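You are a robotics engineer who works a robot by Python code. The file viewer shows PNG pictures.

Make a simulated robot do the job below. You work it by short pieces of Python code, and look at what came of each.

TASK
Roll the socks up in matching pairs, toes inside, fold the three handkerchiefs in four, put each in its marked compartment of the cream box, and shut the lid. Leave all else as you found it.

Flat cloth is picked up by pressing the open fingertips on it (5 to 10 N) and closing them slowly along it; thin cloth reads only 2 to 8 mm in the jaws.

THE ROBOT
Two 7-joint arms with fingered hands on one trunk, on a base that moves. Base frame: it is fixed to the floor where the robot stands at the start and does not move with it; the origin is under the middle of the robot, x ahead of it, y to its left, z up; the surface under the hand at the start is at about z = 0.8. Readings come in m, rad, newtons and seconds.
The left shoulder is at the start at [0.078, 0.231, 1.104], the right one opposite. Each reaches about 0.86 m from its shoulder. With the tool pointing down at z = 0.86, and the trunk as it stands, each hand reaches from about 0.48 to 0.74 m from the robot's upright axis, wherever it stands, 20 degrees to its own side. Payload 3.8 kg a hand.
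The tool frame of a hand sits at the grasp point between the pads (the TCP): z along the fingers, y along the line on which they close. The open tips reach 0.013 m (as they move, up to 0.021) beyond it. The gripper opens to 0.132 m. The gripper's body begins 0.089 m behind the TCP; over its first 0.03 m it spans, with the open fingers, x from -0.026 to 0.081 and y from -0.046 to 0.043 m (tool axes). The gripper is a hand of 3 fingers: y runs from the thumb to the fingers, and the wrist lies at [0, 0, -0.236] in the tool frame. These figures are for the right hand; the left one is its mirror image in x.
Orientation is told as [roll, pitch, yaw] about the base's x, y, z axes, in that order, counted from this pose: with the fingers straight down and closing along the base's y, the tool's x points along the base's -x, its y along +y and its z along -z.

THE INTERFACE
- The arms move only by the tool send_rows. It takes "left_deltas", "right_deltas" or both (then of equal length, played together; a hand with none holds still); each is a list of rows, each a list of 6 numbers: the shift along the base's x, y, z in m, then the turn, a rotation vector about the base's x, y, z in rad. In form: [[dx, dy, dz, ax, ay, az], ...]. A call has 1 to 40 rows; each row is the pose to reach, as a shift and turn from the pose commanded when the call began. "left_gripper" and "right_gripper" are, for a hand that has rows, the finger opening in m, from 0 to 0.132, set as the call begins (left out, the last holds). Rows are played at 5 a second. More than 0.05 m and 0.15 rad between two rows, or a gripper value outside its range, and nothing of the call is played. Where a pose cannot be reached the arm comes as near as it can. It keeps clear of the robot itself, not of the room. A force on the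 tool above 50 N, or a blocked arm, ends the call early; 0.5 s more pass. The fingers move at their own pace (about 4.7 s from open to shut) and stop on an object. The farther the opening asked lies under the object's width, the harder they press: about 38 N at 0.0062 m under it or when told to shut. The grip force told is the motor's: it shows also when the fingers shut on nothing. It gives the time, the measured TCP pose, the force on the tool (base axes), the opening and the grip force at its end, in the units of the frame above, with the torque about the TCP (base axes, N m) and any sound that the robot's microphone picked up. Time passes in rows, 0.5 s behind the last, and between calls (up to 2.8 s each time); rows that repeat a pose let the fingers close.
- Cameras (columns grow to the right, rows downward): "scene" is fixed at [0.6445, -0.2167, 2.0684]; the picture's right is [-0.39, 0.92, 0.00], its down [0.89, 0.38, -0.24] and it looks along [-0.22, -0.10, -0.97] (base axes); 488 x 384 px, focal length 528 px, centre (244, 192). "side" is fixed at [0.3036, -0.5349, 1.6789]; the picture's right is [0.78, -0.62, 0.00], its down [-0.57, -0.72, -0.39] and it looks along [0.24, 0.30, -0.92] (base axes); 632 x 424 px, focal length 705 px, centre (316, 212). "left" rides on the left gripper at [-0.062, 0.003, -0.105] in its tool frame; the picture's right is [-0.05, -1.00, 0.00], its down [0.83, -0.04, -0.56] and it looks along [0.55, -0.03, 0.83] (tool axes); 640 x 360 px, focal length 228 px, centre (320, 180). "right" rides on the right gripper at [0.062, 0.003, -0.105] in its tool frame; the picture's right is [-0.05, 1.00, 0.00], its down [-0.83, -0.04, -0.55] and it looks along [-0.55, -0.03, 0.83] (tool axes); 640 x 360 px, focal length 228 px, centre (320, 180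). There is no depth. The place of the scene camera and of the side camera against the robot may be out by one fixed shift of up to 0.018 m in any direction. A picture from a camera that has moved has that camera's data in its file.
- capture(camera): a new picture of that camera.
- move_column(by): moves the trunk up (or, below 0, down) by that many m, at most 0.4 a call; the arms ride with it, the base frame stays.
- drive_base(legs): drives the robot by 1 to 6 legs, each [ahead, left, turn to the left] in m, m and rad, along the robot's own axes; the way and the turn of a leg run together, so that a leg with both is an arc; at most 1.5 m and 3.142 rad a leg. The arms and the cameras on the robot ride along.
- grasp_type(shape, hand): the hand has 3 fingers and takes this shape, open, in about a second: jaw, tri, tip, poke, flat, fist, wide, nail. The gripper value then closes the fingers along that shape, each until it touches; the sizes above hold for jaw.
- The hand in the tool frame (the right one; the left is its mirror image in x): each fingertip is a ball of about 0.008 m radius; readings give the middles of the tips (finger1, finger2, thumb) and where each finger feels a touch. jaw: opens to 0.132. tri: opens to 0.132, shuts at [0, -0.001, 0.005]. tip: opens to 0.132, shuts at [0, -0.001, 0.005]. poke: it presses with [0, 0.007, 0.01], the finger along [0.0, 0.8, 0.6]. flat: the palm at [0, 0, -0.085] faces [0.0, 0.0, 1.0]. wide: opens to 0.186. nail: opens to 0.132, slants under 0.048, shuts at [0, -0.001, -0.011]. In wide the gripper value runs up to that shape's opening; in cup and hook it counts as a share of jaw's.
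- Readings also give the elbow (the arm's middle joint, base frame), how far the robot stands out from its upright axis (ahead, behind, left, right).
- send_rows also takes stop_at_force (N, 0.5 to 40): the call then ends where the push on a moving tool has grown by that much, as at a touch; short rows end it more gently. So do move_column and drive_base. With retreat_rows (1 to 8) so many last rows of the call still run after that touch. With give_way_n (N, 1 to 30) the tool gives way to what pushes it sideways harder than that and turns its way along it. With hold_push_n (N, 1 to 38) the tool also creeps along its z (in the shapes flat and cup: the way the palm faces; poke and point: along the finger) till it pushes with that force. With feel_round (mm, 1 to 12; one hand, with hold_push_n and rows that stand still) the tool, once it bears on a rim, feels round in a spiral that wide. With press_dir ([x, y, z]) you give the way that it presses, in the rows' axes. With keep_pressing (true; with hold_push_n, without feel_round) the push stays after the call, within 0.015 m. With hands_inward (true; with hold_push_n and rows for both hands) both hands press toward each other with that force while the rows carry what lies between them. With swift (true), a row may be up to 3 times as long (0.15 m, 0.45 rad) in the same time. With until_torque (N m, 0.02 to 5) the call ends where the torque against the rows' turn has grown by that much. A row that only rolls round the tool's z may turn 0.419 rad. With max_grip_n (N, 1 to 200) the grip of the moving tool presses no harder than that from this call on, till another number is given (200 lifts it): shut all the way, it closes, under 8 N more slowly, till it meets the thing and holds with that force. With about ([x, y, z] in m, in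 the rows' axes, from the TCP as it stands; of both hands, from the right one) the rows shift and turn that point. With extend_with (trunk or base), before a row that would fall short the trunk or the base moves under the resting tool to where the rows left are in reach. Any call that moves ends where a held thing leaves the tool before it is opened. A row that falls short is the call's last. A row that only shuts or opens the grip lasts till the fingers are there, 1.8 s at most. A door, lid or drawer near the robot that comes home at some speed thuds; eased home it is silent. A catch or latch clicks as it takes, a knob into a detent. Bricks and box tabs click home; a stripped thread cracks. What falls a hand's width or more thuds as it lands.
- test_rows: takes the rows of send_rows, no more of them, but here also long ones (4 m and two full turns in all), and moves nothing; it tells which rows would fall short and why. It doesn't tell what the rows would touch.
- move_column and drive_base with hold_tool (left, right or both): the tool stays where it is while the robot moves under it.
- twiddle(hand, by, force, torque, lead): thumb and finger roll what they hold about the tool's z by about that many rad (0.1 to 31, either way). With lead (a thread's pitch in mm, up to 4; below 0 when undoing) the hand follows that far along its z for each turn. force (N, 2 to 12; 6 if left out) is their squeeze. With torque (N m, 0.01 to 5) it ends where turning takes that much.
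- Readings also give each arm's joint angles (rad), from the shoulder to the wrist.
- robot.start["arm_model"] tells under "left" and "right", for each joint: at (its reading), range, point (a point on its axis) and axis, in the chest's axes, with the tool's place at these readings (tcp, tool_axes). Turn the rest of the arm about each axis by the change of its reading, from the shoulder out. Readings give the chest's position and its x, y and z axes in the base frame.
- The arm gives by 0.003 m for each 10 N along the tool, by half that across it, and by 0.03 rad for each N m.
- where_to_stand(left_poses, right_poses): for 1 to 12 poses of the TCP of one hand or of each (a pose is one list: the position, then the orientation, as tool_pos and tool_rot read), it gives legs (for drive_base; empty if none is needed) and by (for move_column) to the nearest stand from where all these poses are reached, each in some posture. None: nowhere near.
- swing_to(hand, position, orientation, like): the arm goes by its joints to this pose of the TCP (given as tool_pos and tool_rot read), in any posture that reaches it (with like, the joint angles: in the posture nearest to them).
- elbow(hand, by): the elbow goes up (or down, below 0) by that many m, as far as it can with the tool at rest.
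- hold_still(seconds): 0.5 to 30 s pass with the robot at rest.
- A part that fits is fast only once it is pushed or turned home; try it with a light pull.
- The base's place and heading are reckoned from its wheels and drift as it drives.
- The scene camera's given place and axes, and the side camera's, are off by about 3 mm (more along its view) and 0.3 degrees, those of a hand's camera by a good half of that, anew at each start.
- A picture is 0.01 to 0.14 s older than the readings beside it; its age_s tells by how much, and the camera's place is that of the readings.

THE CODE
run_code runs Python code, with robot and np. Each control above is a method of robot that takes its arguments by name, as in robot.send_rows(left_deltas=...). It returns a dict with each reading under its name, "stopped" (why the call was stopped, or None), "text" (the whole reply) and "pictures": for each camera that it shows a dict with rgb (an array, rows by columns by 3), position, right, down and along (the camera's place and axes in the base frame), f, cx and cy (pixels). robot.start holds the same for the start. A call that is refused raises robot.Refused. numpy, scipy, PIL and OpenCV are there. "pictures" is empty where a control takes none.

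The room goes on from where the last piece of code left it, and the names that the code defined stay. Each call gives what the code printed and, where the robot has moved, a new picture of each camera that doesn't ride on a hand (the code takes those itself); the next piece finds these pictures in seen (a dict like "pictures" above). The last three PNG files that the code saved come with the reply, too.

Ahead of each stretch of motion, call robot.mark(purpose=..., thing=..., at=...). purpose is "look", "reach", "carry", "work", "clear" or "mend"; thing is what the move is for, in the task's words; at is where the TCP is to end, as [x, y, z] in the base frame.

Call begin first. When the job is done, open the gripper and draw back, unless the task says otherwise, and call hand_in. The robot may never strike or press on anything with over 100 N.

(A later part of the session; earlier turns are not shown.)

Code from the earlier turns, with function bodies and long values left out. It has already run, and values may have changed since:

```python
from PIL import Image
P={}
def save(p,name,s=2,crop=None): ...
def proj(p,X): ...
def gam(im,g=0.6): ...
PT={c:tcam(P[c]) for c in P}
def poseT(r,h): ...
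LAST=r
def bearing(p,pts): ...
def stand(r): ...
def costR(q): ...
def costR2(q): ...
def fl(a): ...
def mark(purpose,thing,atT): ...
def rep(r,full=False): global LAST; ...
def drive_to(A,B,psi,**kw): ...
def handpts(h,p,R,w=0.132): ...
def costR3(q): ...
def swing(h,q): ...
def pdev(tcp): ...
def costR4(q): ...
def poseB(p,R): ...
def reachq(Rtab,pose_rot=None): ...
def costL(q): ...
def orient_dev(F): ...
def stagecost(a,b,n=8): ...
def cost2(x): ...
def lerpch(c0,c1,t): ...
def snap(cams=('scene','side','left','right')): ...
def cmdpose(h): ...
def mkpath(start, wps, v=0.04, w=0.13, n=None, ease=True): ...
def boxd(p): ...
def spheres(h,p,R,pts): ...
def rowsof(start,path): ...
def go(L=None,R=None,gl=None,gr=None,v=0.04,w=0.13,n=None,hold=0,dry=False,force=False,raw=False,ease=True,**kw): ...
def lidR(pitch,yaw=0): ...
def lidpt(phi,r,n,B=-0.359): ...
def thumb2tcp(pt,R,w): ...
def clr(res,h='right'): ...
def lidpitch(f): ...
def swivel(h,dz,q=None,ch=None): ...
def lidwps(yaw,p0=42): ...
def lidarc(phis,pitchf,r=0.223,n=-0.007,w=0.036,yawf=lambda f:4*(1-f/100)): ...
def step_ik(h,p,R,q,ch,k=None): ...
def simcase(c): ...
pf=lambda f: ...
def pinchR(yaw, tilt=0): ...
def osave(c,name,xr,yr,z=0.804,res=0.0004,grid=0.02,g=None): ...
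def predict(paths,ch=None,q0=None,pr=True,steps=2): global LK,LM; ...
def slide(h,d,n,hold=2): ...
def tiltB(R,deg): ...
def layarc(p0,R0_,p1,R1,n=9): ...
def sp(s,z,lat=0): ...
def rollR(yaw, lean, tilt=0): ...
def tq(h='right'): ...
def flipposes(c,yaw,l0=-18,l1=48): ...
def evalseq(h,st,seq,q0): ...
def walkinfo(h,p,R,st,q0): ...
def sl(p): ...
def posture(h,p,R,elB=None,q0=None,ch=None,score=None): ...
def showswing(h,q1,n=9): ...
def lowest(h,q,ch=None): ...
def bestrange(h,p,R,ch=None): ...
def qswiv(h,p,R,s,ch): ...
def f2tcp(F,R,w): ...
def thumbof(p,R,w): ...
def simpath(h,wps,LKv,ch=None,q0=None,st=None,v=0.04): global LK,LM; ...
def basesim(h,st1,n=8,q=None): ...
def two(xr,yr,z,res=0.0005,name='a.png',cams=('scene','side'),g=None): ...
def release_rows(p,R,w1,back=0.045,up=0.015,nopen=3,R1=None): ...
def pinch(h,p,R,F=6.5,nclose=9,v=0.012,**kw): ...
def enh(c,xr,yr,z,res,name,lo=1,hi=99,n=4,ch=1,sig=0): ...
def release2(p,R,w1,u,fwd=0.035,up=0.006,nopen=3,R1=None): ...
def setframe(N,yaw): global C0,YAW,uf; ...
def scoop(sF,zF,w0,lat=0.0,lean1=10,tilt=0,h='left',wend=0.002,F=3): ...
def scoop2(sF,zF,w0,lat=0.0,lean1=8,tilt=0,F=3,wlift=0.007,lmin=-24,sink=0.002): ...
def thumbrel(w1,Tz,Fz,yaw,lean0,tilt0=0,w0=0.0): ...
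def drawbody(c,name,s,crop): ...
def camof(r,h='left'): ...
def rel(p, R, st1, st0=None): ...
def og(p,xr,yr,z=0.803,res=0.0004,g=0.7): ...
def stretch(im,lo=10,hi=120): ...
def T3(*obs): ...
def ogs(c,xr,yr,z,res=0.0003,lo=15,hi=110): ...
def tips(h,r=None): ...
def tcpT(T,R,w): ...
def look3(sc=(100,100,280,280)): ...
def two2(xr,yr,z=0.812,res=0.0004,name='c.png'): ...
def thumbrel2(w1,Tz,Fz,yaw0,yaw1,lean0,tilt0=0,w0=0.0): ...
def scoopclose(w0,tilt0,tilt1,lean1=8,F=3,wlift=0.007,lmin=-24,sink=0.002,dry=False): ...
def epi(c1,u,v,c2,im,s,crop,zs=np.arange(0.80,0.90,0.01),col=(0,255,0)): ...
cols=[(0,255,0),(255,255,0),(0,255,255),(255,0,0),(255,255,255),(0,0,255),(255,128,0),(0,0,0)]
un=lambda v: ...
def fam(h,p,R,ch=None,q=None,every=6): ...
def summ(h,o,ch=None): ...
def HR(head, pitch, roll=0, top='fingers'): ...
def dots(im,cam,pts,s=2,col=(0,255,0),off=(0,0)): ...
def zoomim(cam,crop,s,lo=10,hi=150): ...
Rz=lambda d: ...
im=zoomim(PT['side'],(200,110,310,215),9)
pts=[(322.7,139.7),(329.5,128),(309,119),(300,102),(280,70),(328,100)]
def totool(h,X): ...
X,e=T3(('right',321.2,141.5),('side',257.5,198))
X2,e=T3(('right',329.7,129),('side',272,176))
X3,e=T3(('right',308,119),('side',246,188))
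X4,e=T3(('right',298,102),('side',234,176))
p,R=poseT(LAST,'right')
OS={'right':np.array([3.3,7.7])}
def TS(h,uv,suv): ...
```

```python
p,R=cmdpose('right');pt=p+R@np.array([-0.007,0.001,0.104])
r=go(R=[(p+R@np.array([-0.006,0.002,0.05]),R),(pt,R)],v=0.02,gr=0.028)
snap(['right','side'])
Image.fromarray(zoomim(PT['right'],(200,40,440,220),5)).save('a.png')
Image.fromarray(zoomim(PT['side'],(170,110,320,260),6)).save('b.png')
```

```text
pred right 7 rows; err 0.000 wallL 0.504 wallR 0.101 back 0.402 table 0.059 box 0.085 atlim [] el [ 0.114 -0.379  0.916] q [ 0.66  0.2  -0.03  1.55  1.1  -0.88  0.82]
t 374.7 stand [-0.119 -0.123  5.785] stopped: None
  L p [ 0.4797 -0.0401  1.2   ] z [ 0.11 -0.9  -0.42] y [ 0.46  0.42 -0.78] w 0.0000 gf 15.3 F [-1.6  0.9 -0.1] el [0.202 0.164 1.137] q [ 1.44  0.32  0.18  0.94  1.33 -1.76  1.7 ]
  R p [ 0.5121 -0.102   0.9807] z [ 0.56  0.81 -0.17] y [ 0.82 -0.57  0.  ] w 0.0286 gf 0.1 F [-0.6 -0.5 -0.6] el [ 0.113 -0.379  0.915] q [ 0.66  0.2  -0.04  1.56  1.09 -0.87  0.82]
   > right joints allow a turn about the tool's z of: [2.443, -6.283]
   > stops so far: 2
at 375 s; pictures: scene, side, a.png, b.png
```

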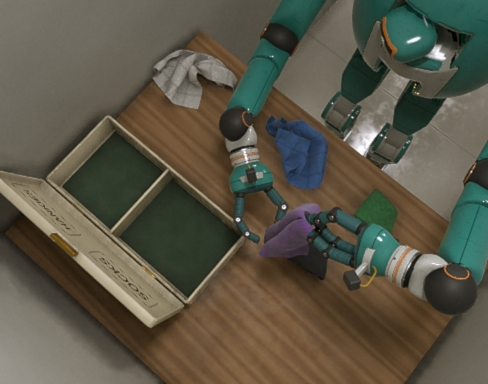

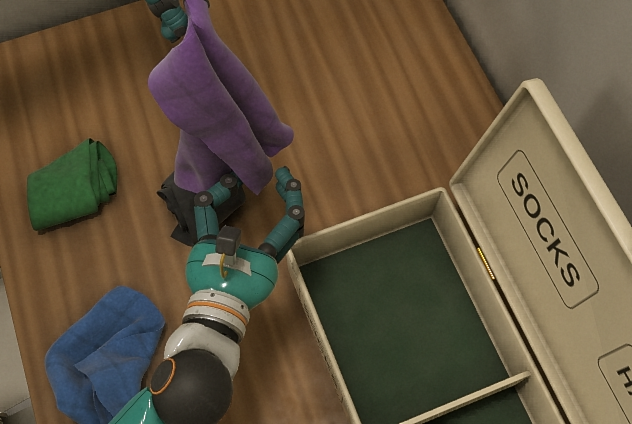

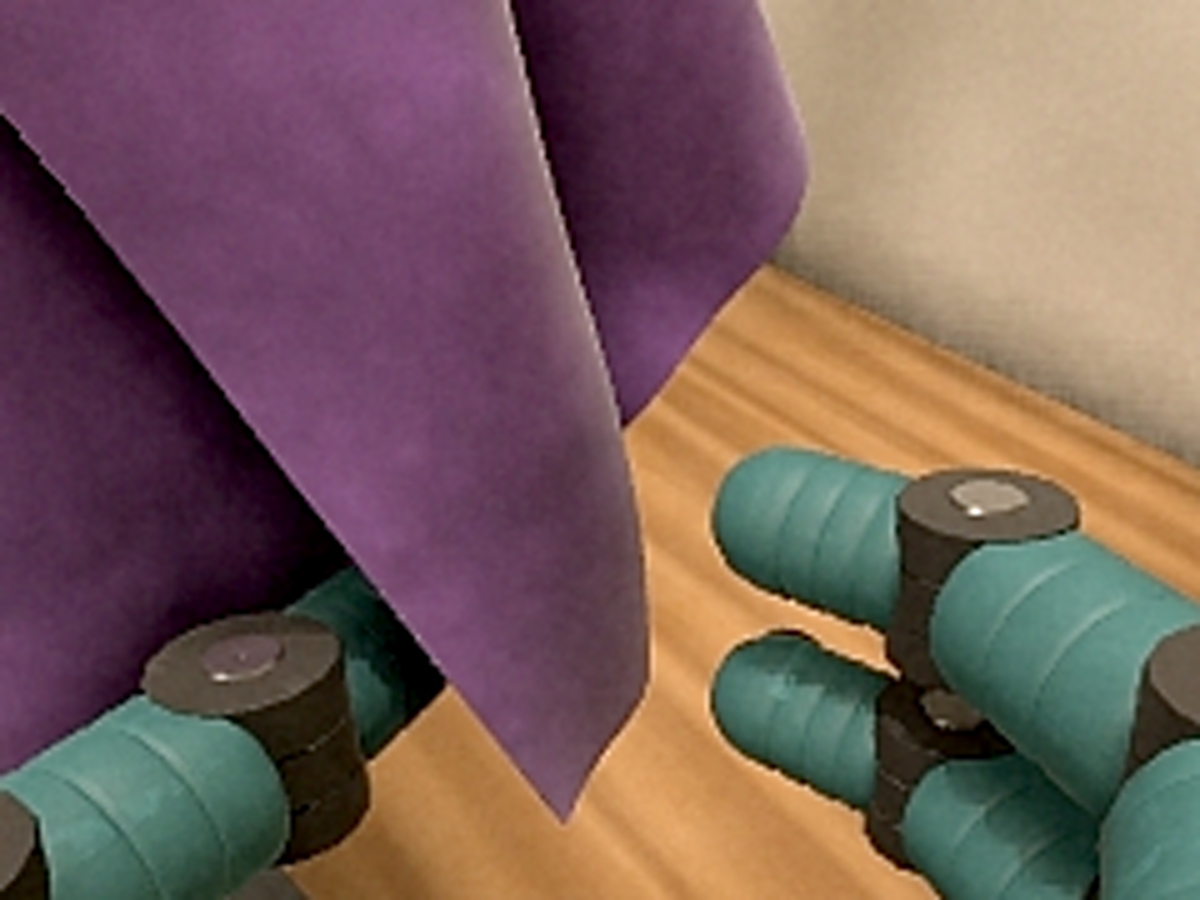

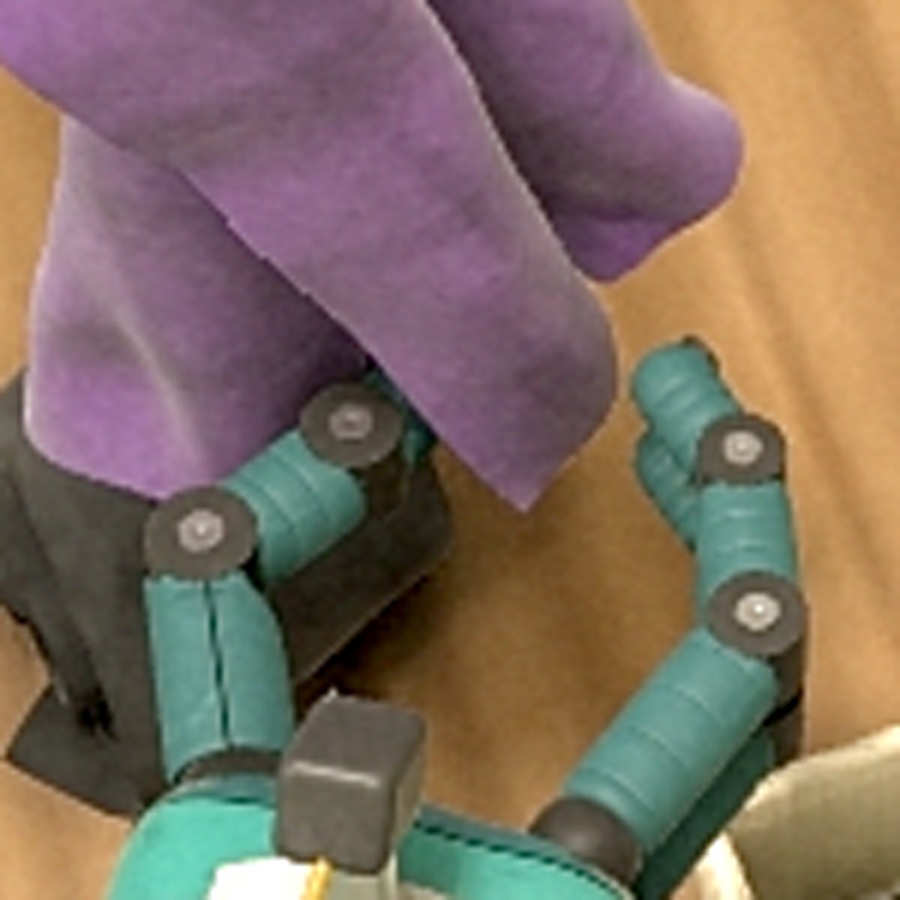

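```python
r=go(R=[],n=6,gr=0.0);print(tips('right'))
snap(['right']);Image.fromarray(zoomim(PT['right'],(200,40,440,220),5)).save('a.png')
WR=[(np.array([0.55,-0.145,1.09]),HR(48,76,roll=50)),(np.array([0.56,-0.08,1.21]),HR(40,70,roll=0))]
WL=[(np.array([0.475,0.035,1.13]),HR(-66,70,roll=-120)),(np.array([0.50,0.02,1.02]),HR(-50,75,roll=-90))]
for LKv in (0,1):
    ok,o=simpath('left',WL,LKv);print(LKv,ok,summ('left',o))
    ok,o=simpath('right',WR,LKv);print(LKv,ok,summ('right',o))
res=go(L=WL,R=WR,v=0.03,dry=True)
a=mkpath(cmdpose('left'),WL,0.03,0.13,15);b=mkpath(cmdpose('right'),WR,0.03,0.13,15);print([round(float(np.linalg.norm(x[0]-y[0])),3) for x,y in zip(a,b)])
```

```text
pred right 6 rows; err 0.000 wallL 0.503 wallR 0.155 back 0.402 table 0.059 box 0.085 atlim [] el [ 0.114 -0.38   0.916] q [ 0.66  0.2  -0.04  1.55  1.1  -0.87  0.82]
t 377.8 stand [-0.119 -0.123  5.785] stopped: None
  L p [ 0.4798 -0.0401  1.2   ] z [ 0.11 -0.9  -0.42] y [ 0.46  0.42 -0.78] w 0.0000 gf 14.4 F [-1.7  1.1 -0.3] el [0.202 0.164 1.137] q [ 1.44  0.32  0.18  0.94  1.33 -1.76  1.7 ]
  R p [ 0.5123 -0.1017  0.9807] z [ 0.56  0.81 -0.17] y [ 0.82 -0.57  0.  ] w 0.0000 gf 14.5 F [-0.6 -0.5 -0.7] el [ 0.113 -0.379  0.916] q [ 0.66  0.2  -0.04  1.56  1.09 -0.87  0.83]
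   > left_mean force: [-1.31, 1.32, -0.2]
   > right_mean force: [-0.62, -0.3, -0.6]
   > right joints allow a turn about the tool's z of: [2.443, -6.283]
   > stops so far: 2
['right_fingertips: [[0.0111, 0.005, 0.0048], [-0.0119, 0.0032, 0.0058], [0.0, -0.004, 0.0039]]']
0 True err 0.0000 elB 0.173..0.206 sw 8 q2min 0.21 q4 1.02..1.53 q6 -1.75..-1.21 q7 0.79..1.67 qend [ 0.78  0.21  0.15  1.52  1.11 -1.21  0.79]
0 True err 0.0002 elB -0.435..-0.387 sw 43 q2min 0.23 q4 1.55..1.63 q6 -1.11..-0.88 q7 0.26..0.81 qend [ 1.29  0.54 -0.38  1.55  0.78 -1.11  0.26]
1 True err 0.0000 elB 0.174..0.208 sw 8 q2min 0.22 q4 1.02..1.53 q6 -1.75..-1.21 q7 0.79..1.67 qend [ 0.78  0.22  0.15  1.52  1.12 -1.21  0.79]
1 True err 0.0002 elB -0.435..-0.387 sw 43 q2min 0.23 q4 1.55..1.63 q6 -1.11..-0.88 q7 0.26..0.81 qend [ 1.29  0.54 -0.38  1.55  0.78 -1.11  0.26]
 pred left 13 rows; err 0.000 wallL 0.067 wallR 0.625 back 0.358 table 0.094 box 0.259 atlim [] el [0.089 0.179 0.942] q [ 0.78  0.21  0.15  1.52  1.11 -1.21  0.79]
 pred right 13 rows; err 0.000 wallL 0.435 wallR 0.100 back 0.370 table 0.061 box 0.093 atlim [] el [ 0.244 -0.406  1.105] q [ 1.29  0.54 -0.38  1.55  0.78 -1.11  0.26]
 pred arms apart 0.186
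[0.223, 0.212, 0.206, 0.204, 0.203, 0.202, 0.199, 0.195, 0.192, 0.191, 0.193, 0.198, 0.205, 0.216, 0.223]
at 378 s; pictures: scene, side, a.png
```

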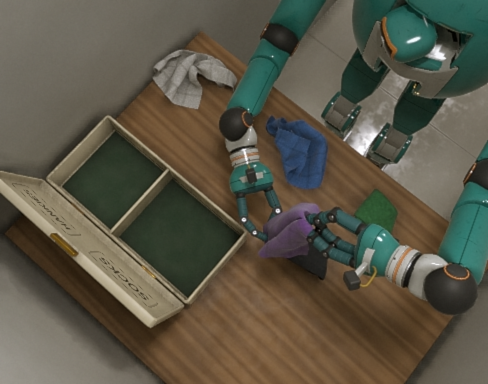

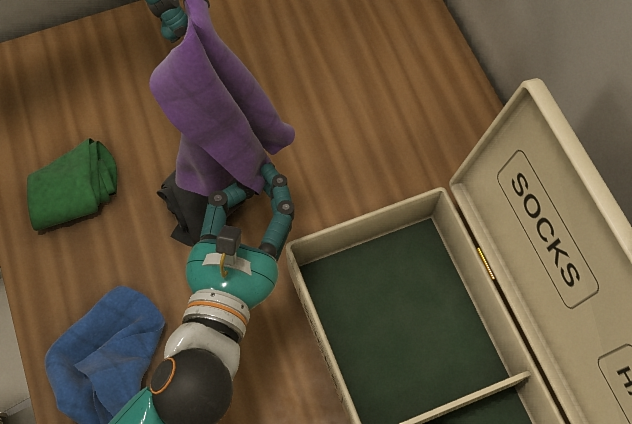

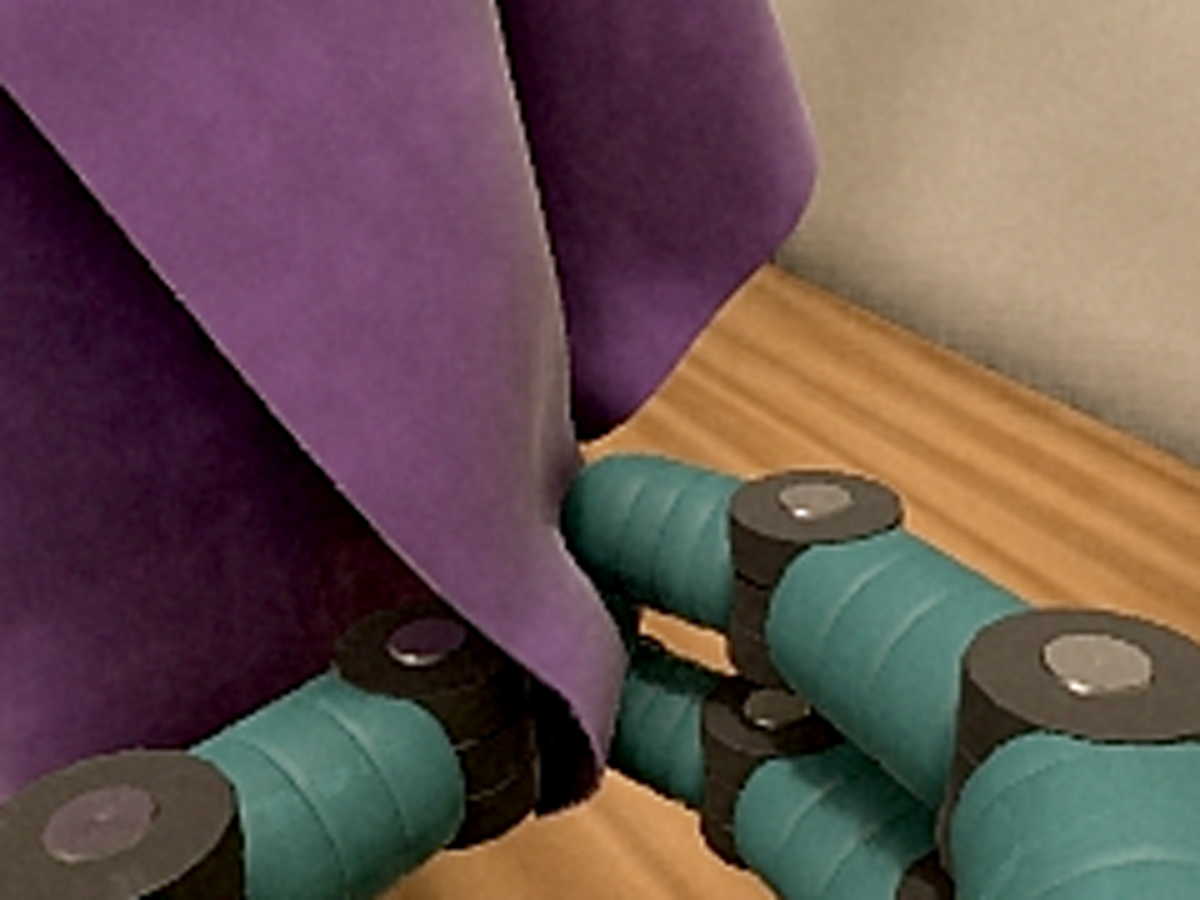

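```python
mark('work','purple handkerchief: hang it from one corner',[0.56,-0.08,1.21])
r=go(L=WL,R=WR,v=0.03,n=15)
print(tips('right'),tips('left'))
snap()
save(gam(P['left']['rgb'],0.8),'a.png',2);save(gam(P['side']['rgb'],0.8),'b.png',3,(100,0,450,330));save(gam(P['right']['rgb'],0.8),'c.png',2)
```

```text
pred left 15 rows; err 0.000 wallL 0.067 wallR 0.624 back 0.357 table 0.094 box 0.259 atlim [] el [0.089 0.179 0.942] q [ 0.78  0.21  0.15  1.52  1.11 -1.21  0.79]
 pred right 15 rows; err 0.000 wallL 0.435 wallR 0.100 back 0.370 table 0.061 box 0.092 atlim [] el [ 0.244 -0.405  1.105] q [ 1.29  0.54 -0.38  1.55  0.78 -1.11  0.26]
 pred arms apart 0.186
t 381.3 stand [-0.119 -0.123  5.785] stopped: None
  L p [0.5    0.0207 1.0198] z [ 0.62 -0.74 -0.26] y [ 0.77  0.64 -0.  ] w 0.0000 gf 14.9 F [-0.7  0.4 -0.3] el [0.089 0.182 0.942] q [ 0.78  0.22  0.15  1.52  1.12 -1.21  0.79]
  R p [ 0.56   -0.0804  1.2103] z [ 0.72  0.61 -0.34] y [0.26 0.22 0.94] w 0.0000 gf 14.6 F [-0.8 -0.1 -1. ] el [ 0.244 -0.406  1.105] q [ 1.29  0.54 -0.38  1.55  0.78 -1.1   0.26]
   > left joints allow a turn about the tool's z of: [3.84, -3.491]
   > right joints allow a turn about the tool's z of: [3.665, -6.283]
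   > stops so far: 2
['right_fingertips: [[0.0122, 0.0045, 0.0055], [-0.0119, 0.0032, 0.0058], [-0.0006, -0.0028, 0.0046]]'] ['left_fingertips: [[-0.012, 0.0067, 0.0073], [0.0118, 0.0021, 0.0044], [-0.0002, -0.0023, 0.0041]]']
at 382 s; pictures: scene, side, a.png, b.png, c.png
```

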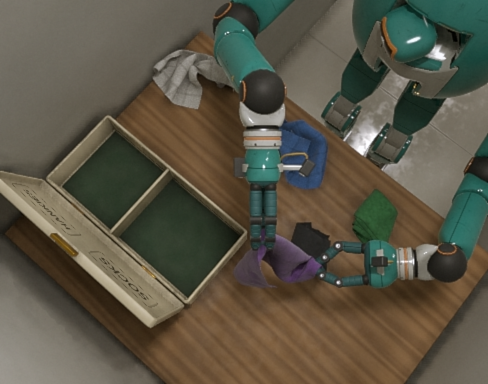

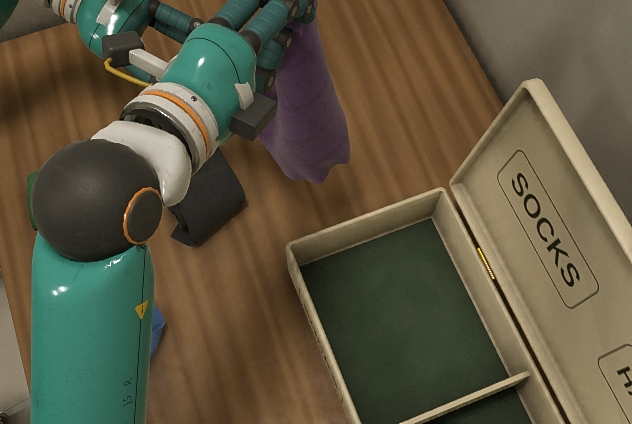

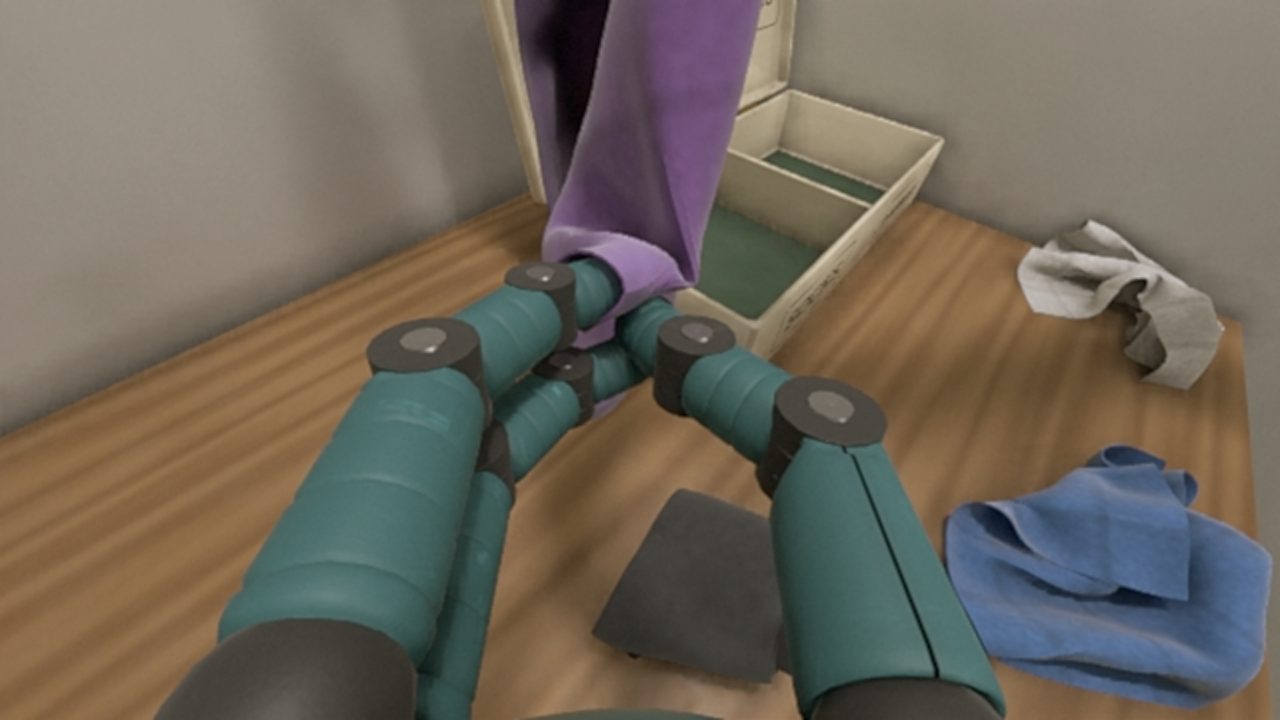

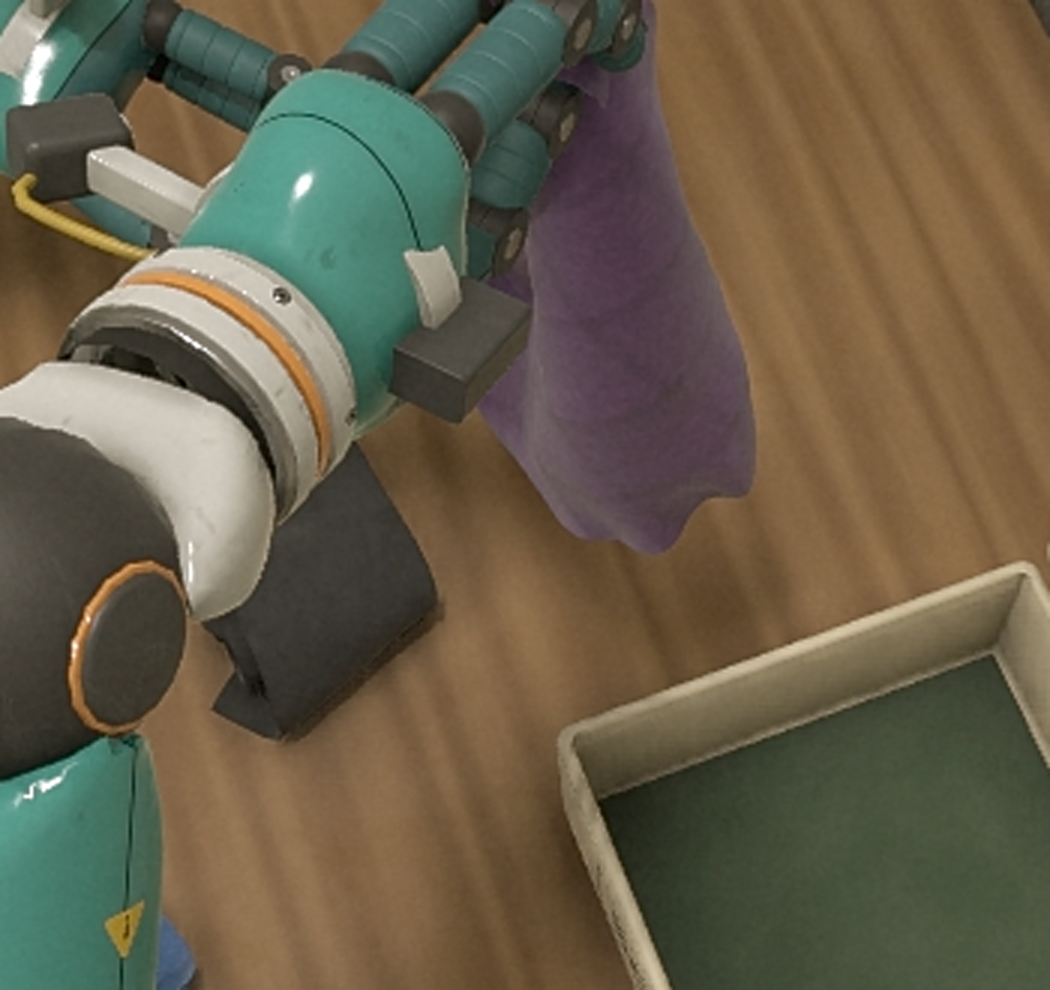

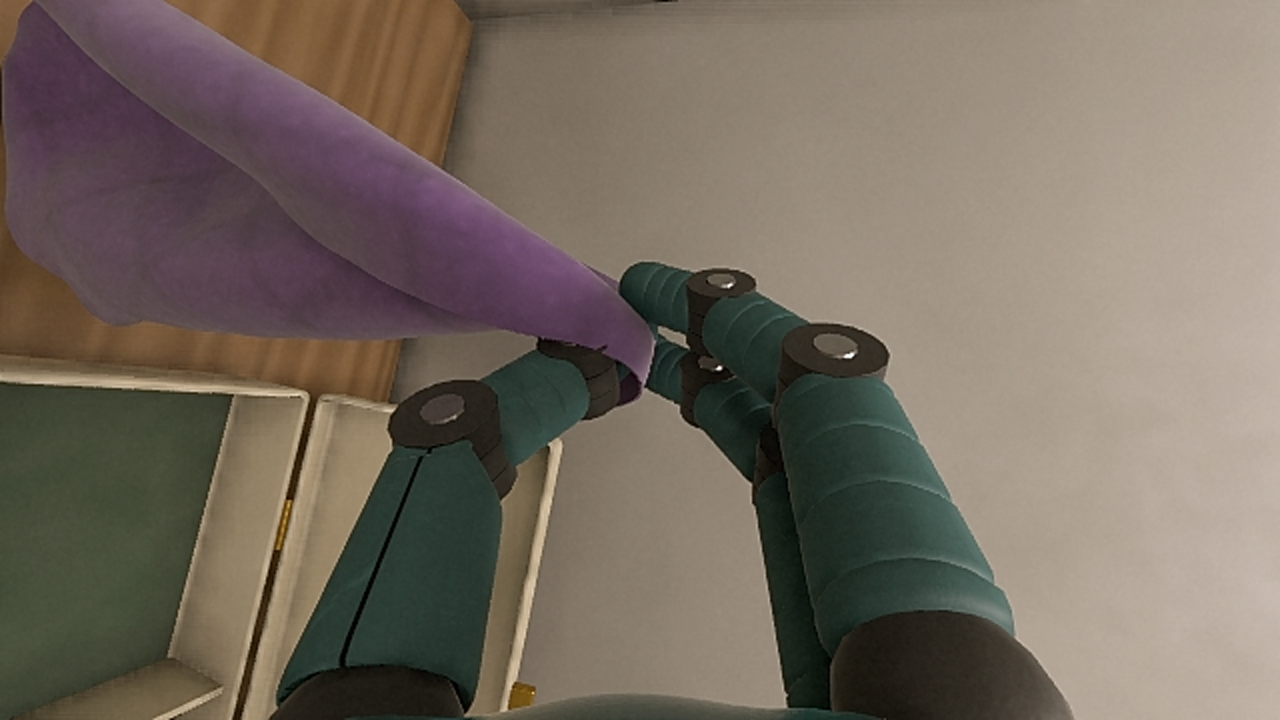

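```python
p,R=cmdpose('left')
mark('reach','purple handkerchief: second corner',[0.53,-0.03,0.97])
r=go(L=[(p,R)]*3+[(p-R[:,2]*d+[0,0,-d*0.6],R) for d in (0.003,0.009,0.016,0.02)],raw=True,gl=0.035)
print(tips('right'))
```

```text
pred left 7 rows; err 0.000 wallL 0.094 wallR 0.660 back 0.421 table 0.094 box 0.259 atlim [] el [0.078 0.189 0.935] q [ 0.74  0.23  0.17  1.55  1.15 -1.23  0.78]
t 386.1 stand [-0.119 -0.123  5.785] stopped: None
  L p [0.4874 0.0351 1.0135] z [ 0.62 -0.74 -0.26] y [ 0.77  0.64 -0.  ] w 0.0354 gf 0.0 F [-0.8  0.3  0.4] el [0.078 0.189 0.935] q [ 0.74  0.23  0.17  1.56  1.15 -1.23  0.78]
  R p [ 0.5599 -0.0803  1.2105] z [ 0.72  0.61 -0.34] y [0.26 0.22 0.94] w 0.0000 gf 15.5 F [-0.9 -0.5 -0.8] el [ 0.244 -0.406  1.105] q [ 1.29  0.54 -0.38  1.55  0.78 -1.1   0.26]
   > left joints allow a turn about the tool's z of: [3.84, -3.665]
   > stops so far: 2
['right_fingertips: [[0.0122, 0.0045, 0.0055], [-0.0119, 0.0032, 0.0058], [-0.0006, -0.0028, 0.0046]]']
at 386 s; pictures: scene, side
```

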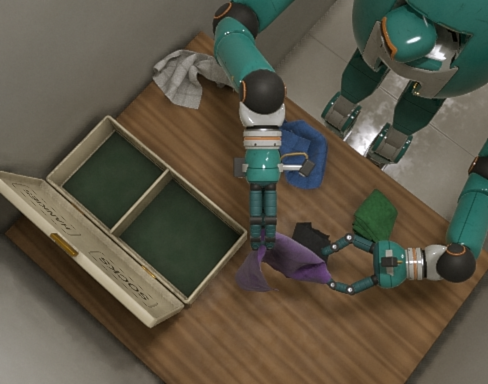

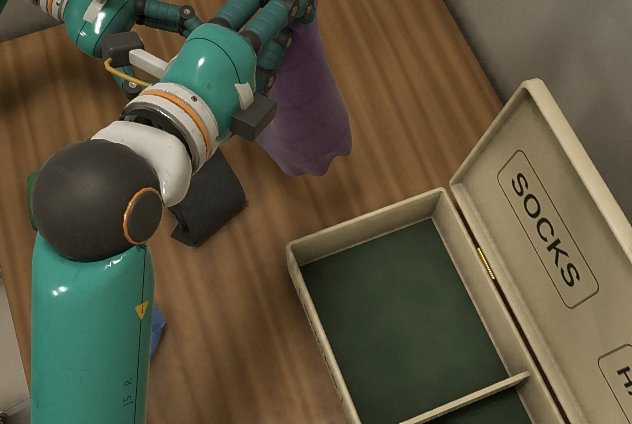

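```python
snap()
save(gam(P['left']['rgb'],0.8),'a.png',2);save(gam(P['side']['rgb'],0.8),'b.png',3,(100,0,450,330));save(gam(P['right']['rgb'],0.8),'c.png',2)
```

```text
at 387 s; pictures: a.png, b.png, c.png
```

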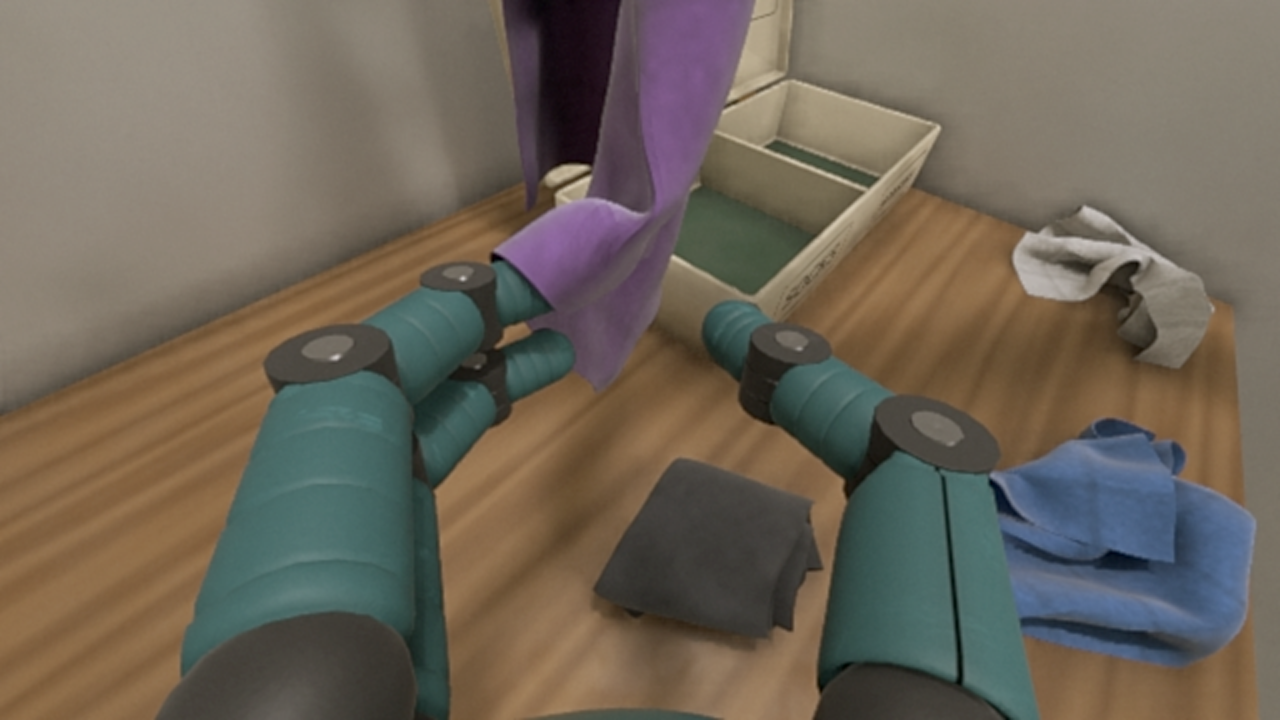

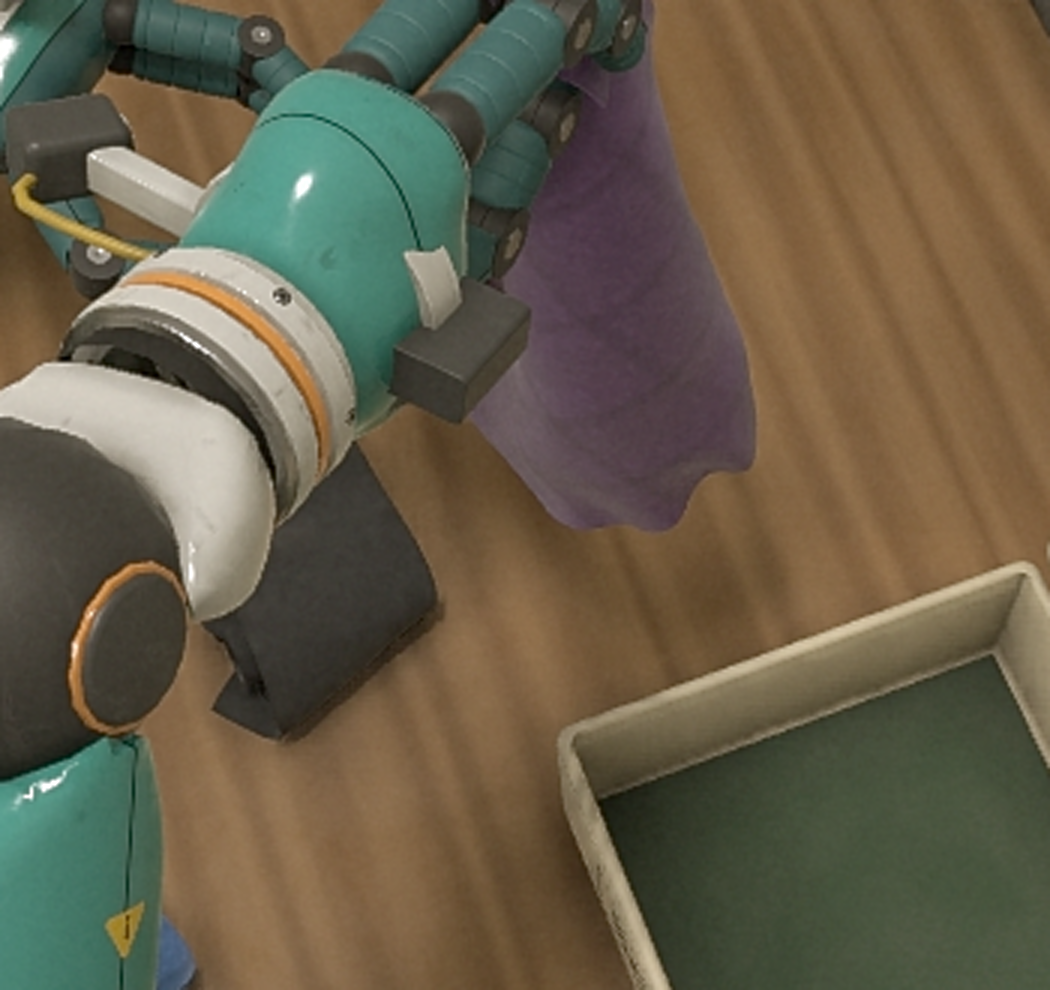

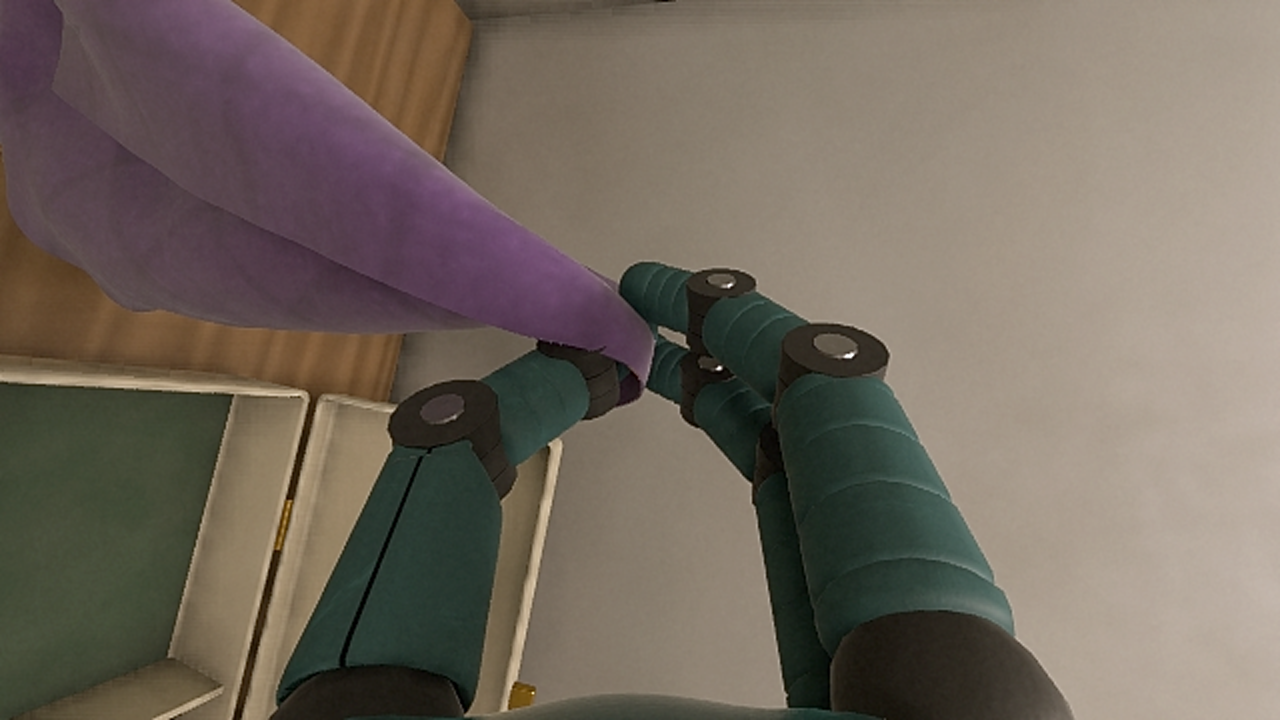

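```python
p,R=cmdpose('left')
r=go(L=[(p+np.array([0,0,-0.04])-0.006*R[:,2],HR(-50,78,roll=-90))],v=0.012)
snap(['left']);save(gam(P['left']['rgb'],0.8),'a.png',2)
```

```text
pred left 5 rows; err 0.000 wallL 0.088 wallR 0.675 back 0.434 table 0.094 box 0.259 atlim [] el [0.058 0.181 0.918] q [ 0.67  0.2   0.19  1.51  1.21 -1.17  0.62]
t 388.8 stand [-0.119 -0.123  5.785] stopped: None
  L p [0.4837 0.0397 0.9747] z [ 0.63 -0.75 -0.22] y [ 0.77  0.64 -0.  ] w 0.0354 gf 0.0 F [-0.9  0.5  0.4] el [0.058 0.183 0.919] q [ 0.67  0.2   0.18  1.5   1.22 -1.17  0.63]
  R p [ 0.5599 -0.0803  1.2107] z [ 0.72  0.61 -0.34] y [0.26 0.22 0.94] w 0.0000 gf 14.9 F [-0.9 -0.2 -0.7] el [ 0.244 -0.406  1.105] q [ 1.29  0.54 -0.38  1.55  0.78 -1.1   0.26]
   > left joints allow a turn about the tool's z of: [3.665, -3.665]
   > stops so far: 2
at 389 s; pictures: scene, side, a.png
```

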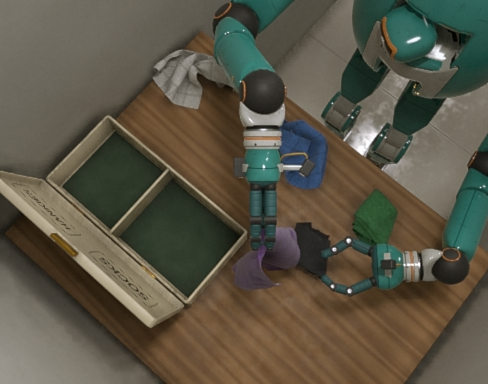

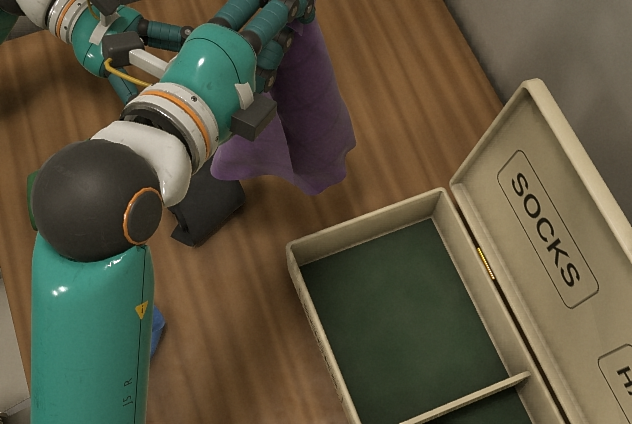

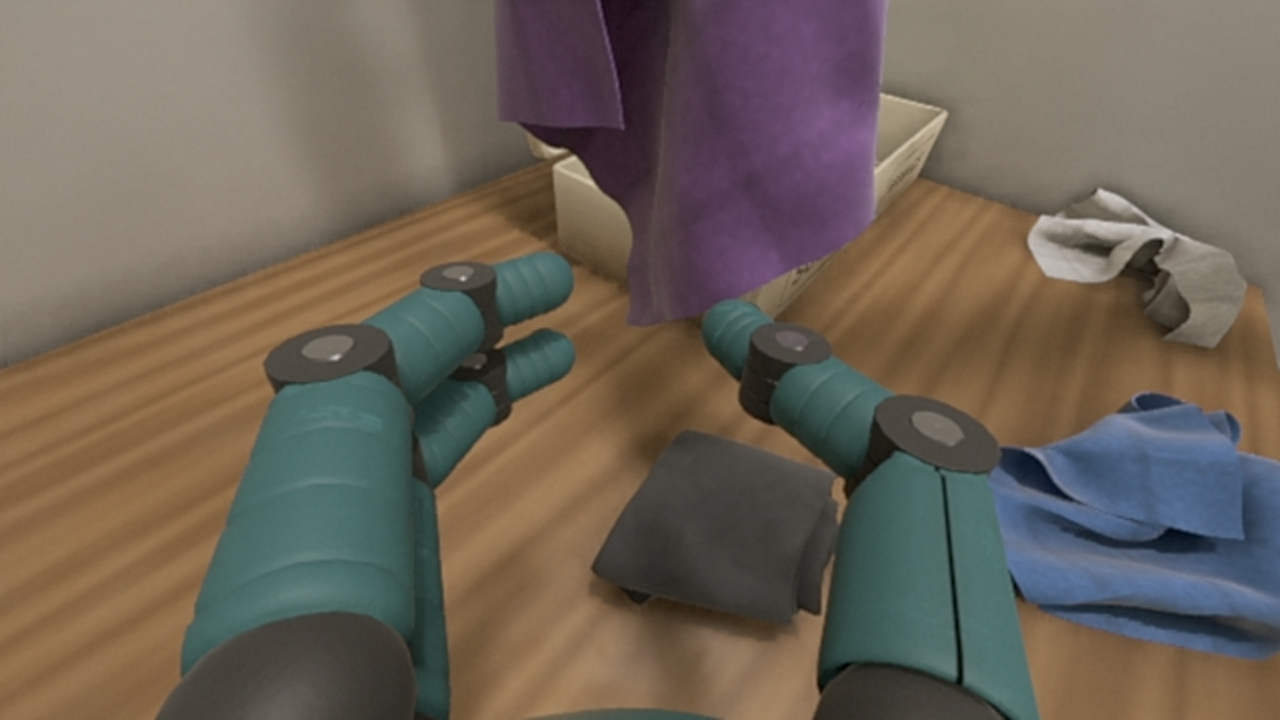

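```python
snap()
save(gam(P['left']['rgb'],0.8),'a.png',2);Image.fromarray(zoomim(PT['scene'],(220,205,330,305),9)).save('b.png');save(gam(P['right']['rgb'],0.8),'c.png',2)
```

```text
at 393 s; pictures: a.png, b.png, c.png
```

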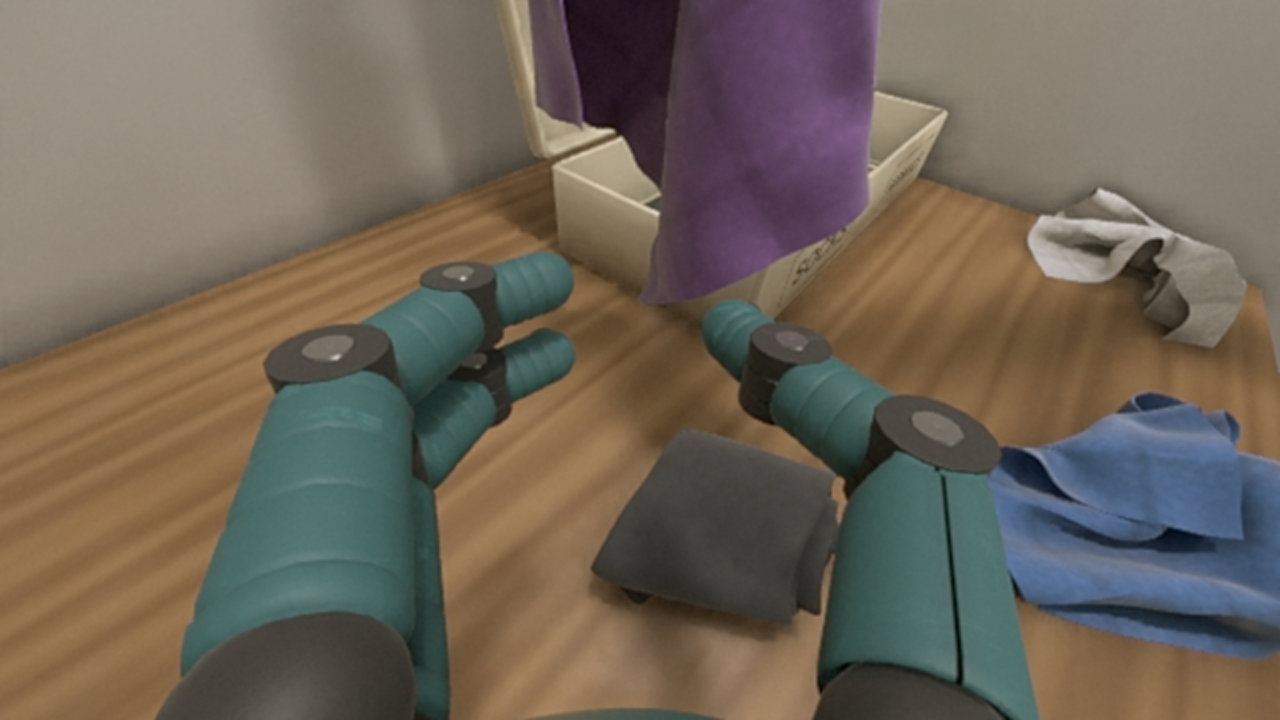

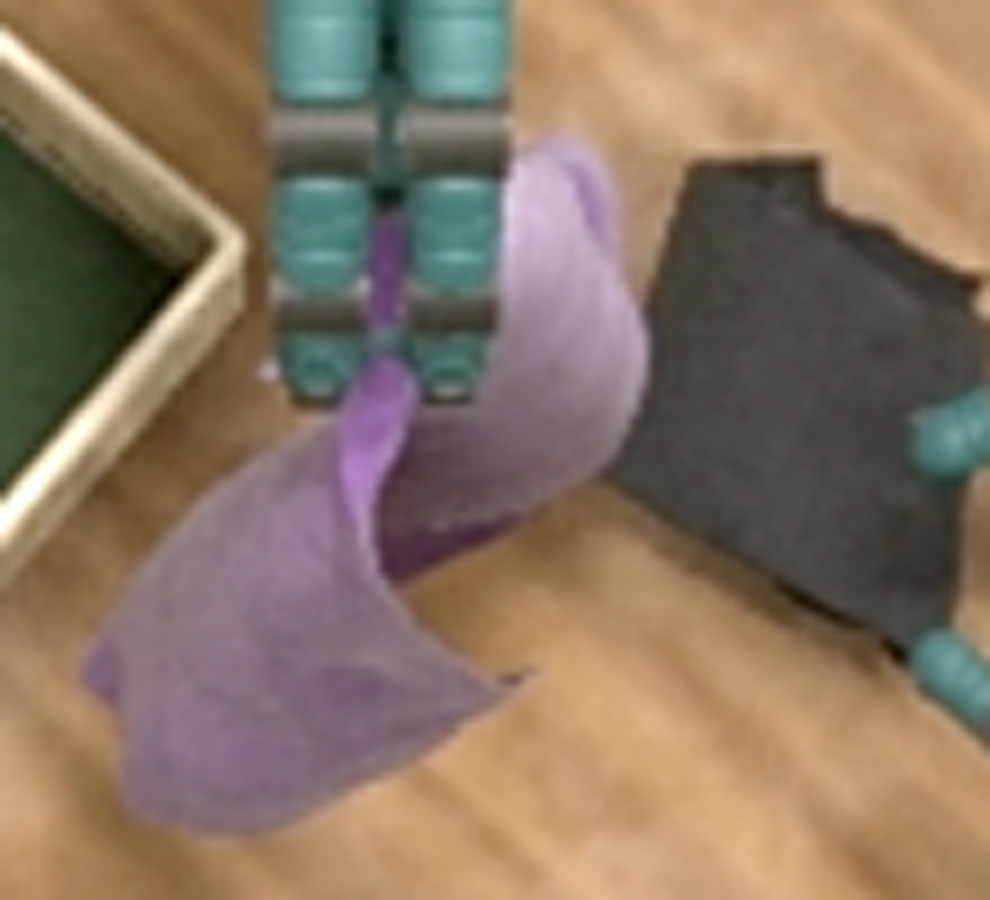

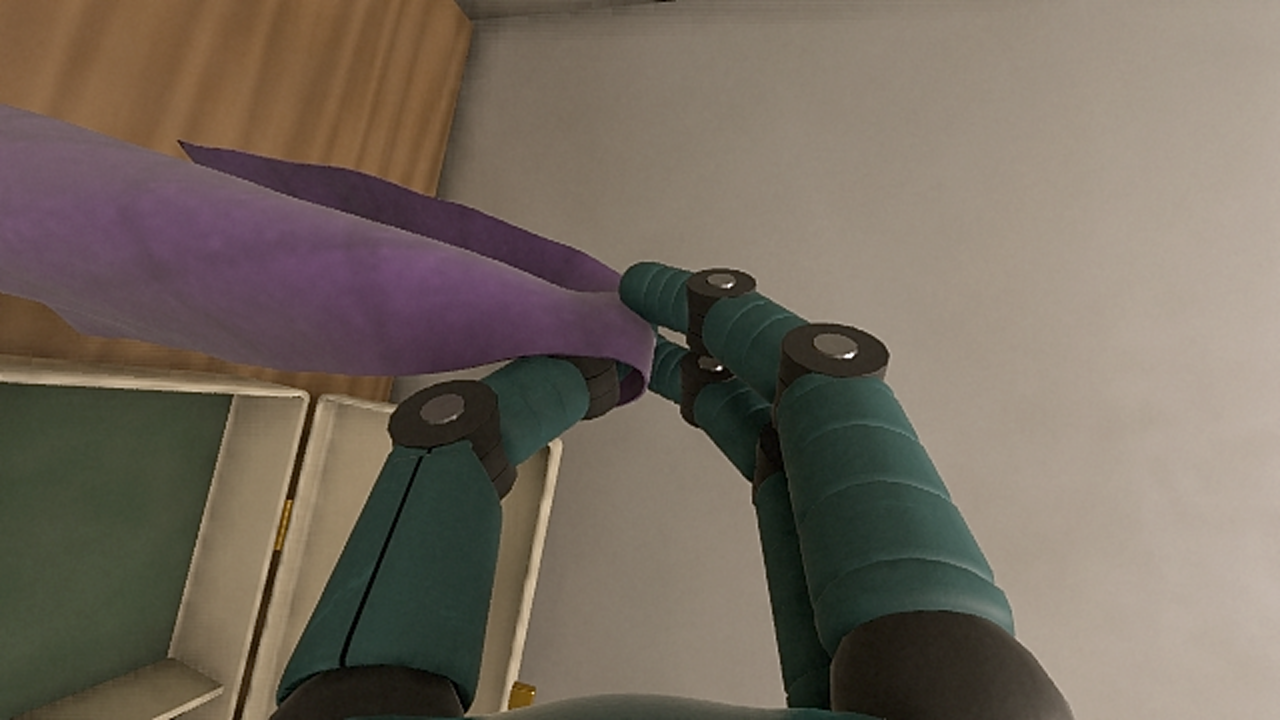

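```python
snap()
Image.fromarray(zoomim(PT['left'],(240,0,360,100),9)).save('a.png');Image.fromarray(zoomim(PT['scene'],(220,205,330,305),9)).save('b.png');Image.fromarray(zoomim(PT['right'],(40,40,200,130),6)).save('c.png')
for h in ('left','right'):
    p,R=poseT(LAST,h);w_=LAST[h+'_width'];print(h,'thumb',proj(PT['scene'],p+R@np.array([0,-w_/2-0.009,0.004])).round(1),'f',[proj(PT['scene'],p+R@np.array([x,w_/2+0.008,0.005])).round(1) for x in (-0.012,0.012)])
```

```text
left thumb [324.9 254.6] f [array([324.9, 279.6]), array([325.7, 280.5])]
right thumb [262.7 242.3] f [array([255.7, 245. ]), array([270.5, 245. ])]
at 395 s; pictures: a.png, b.png, c.png
```

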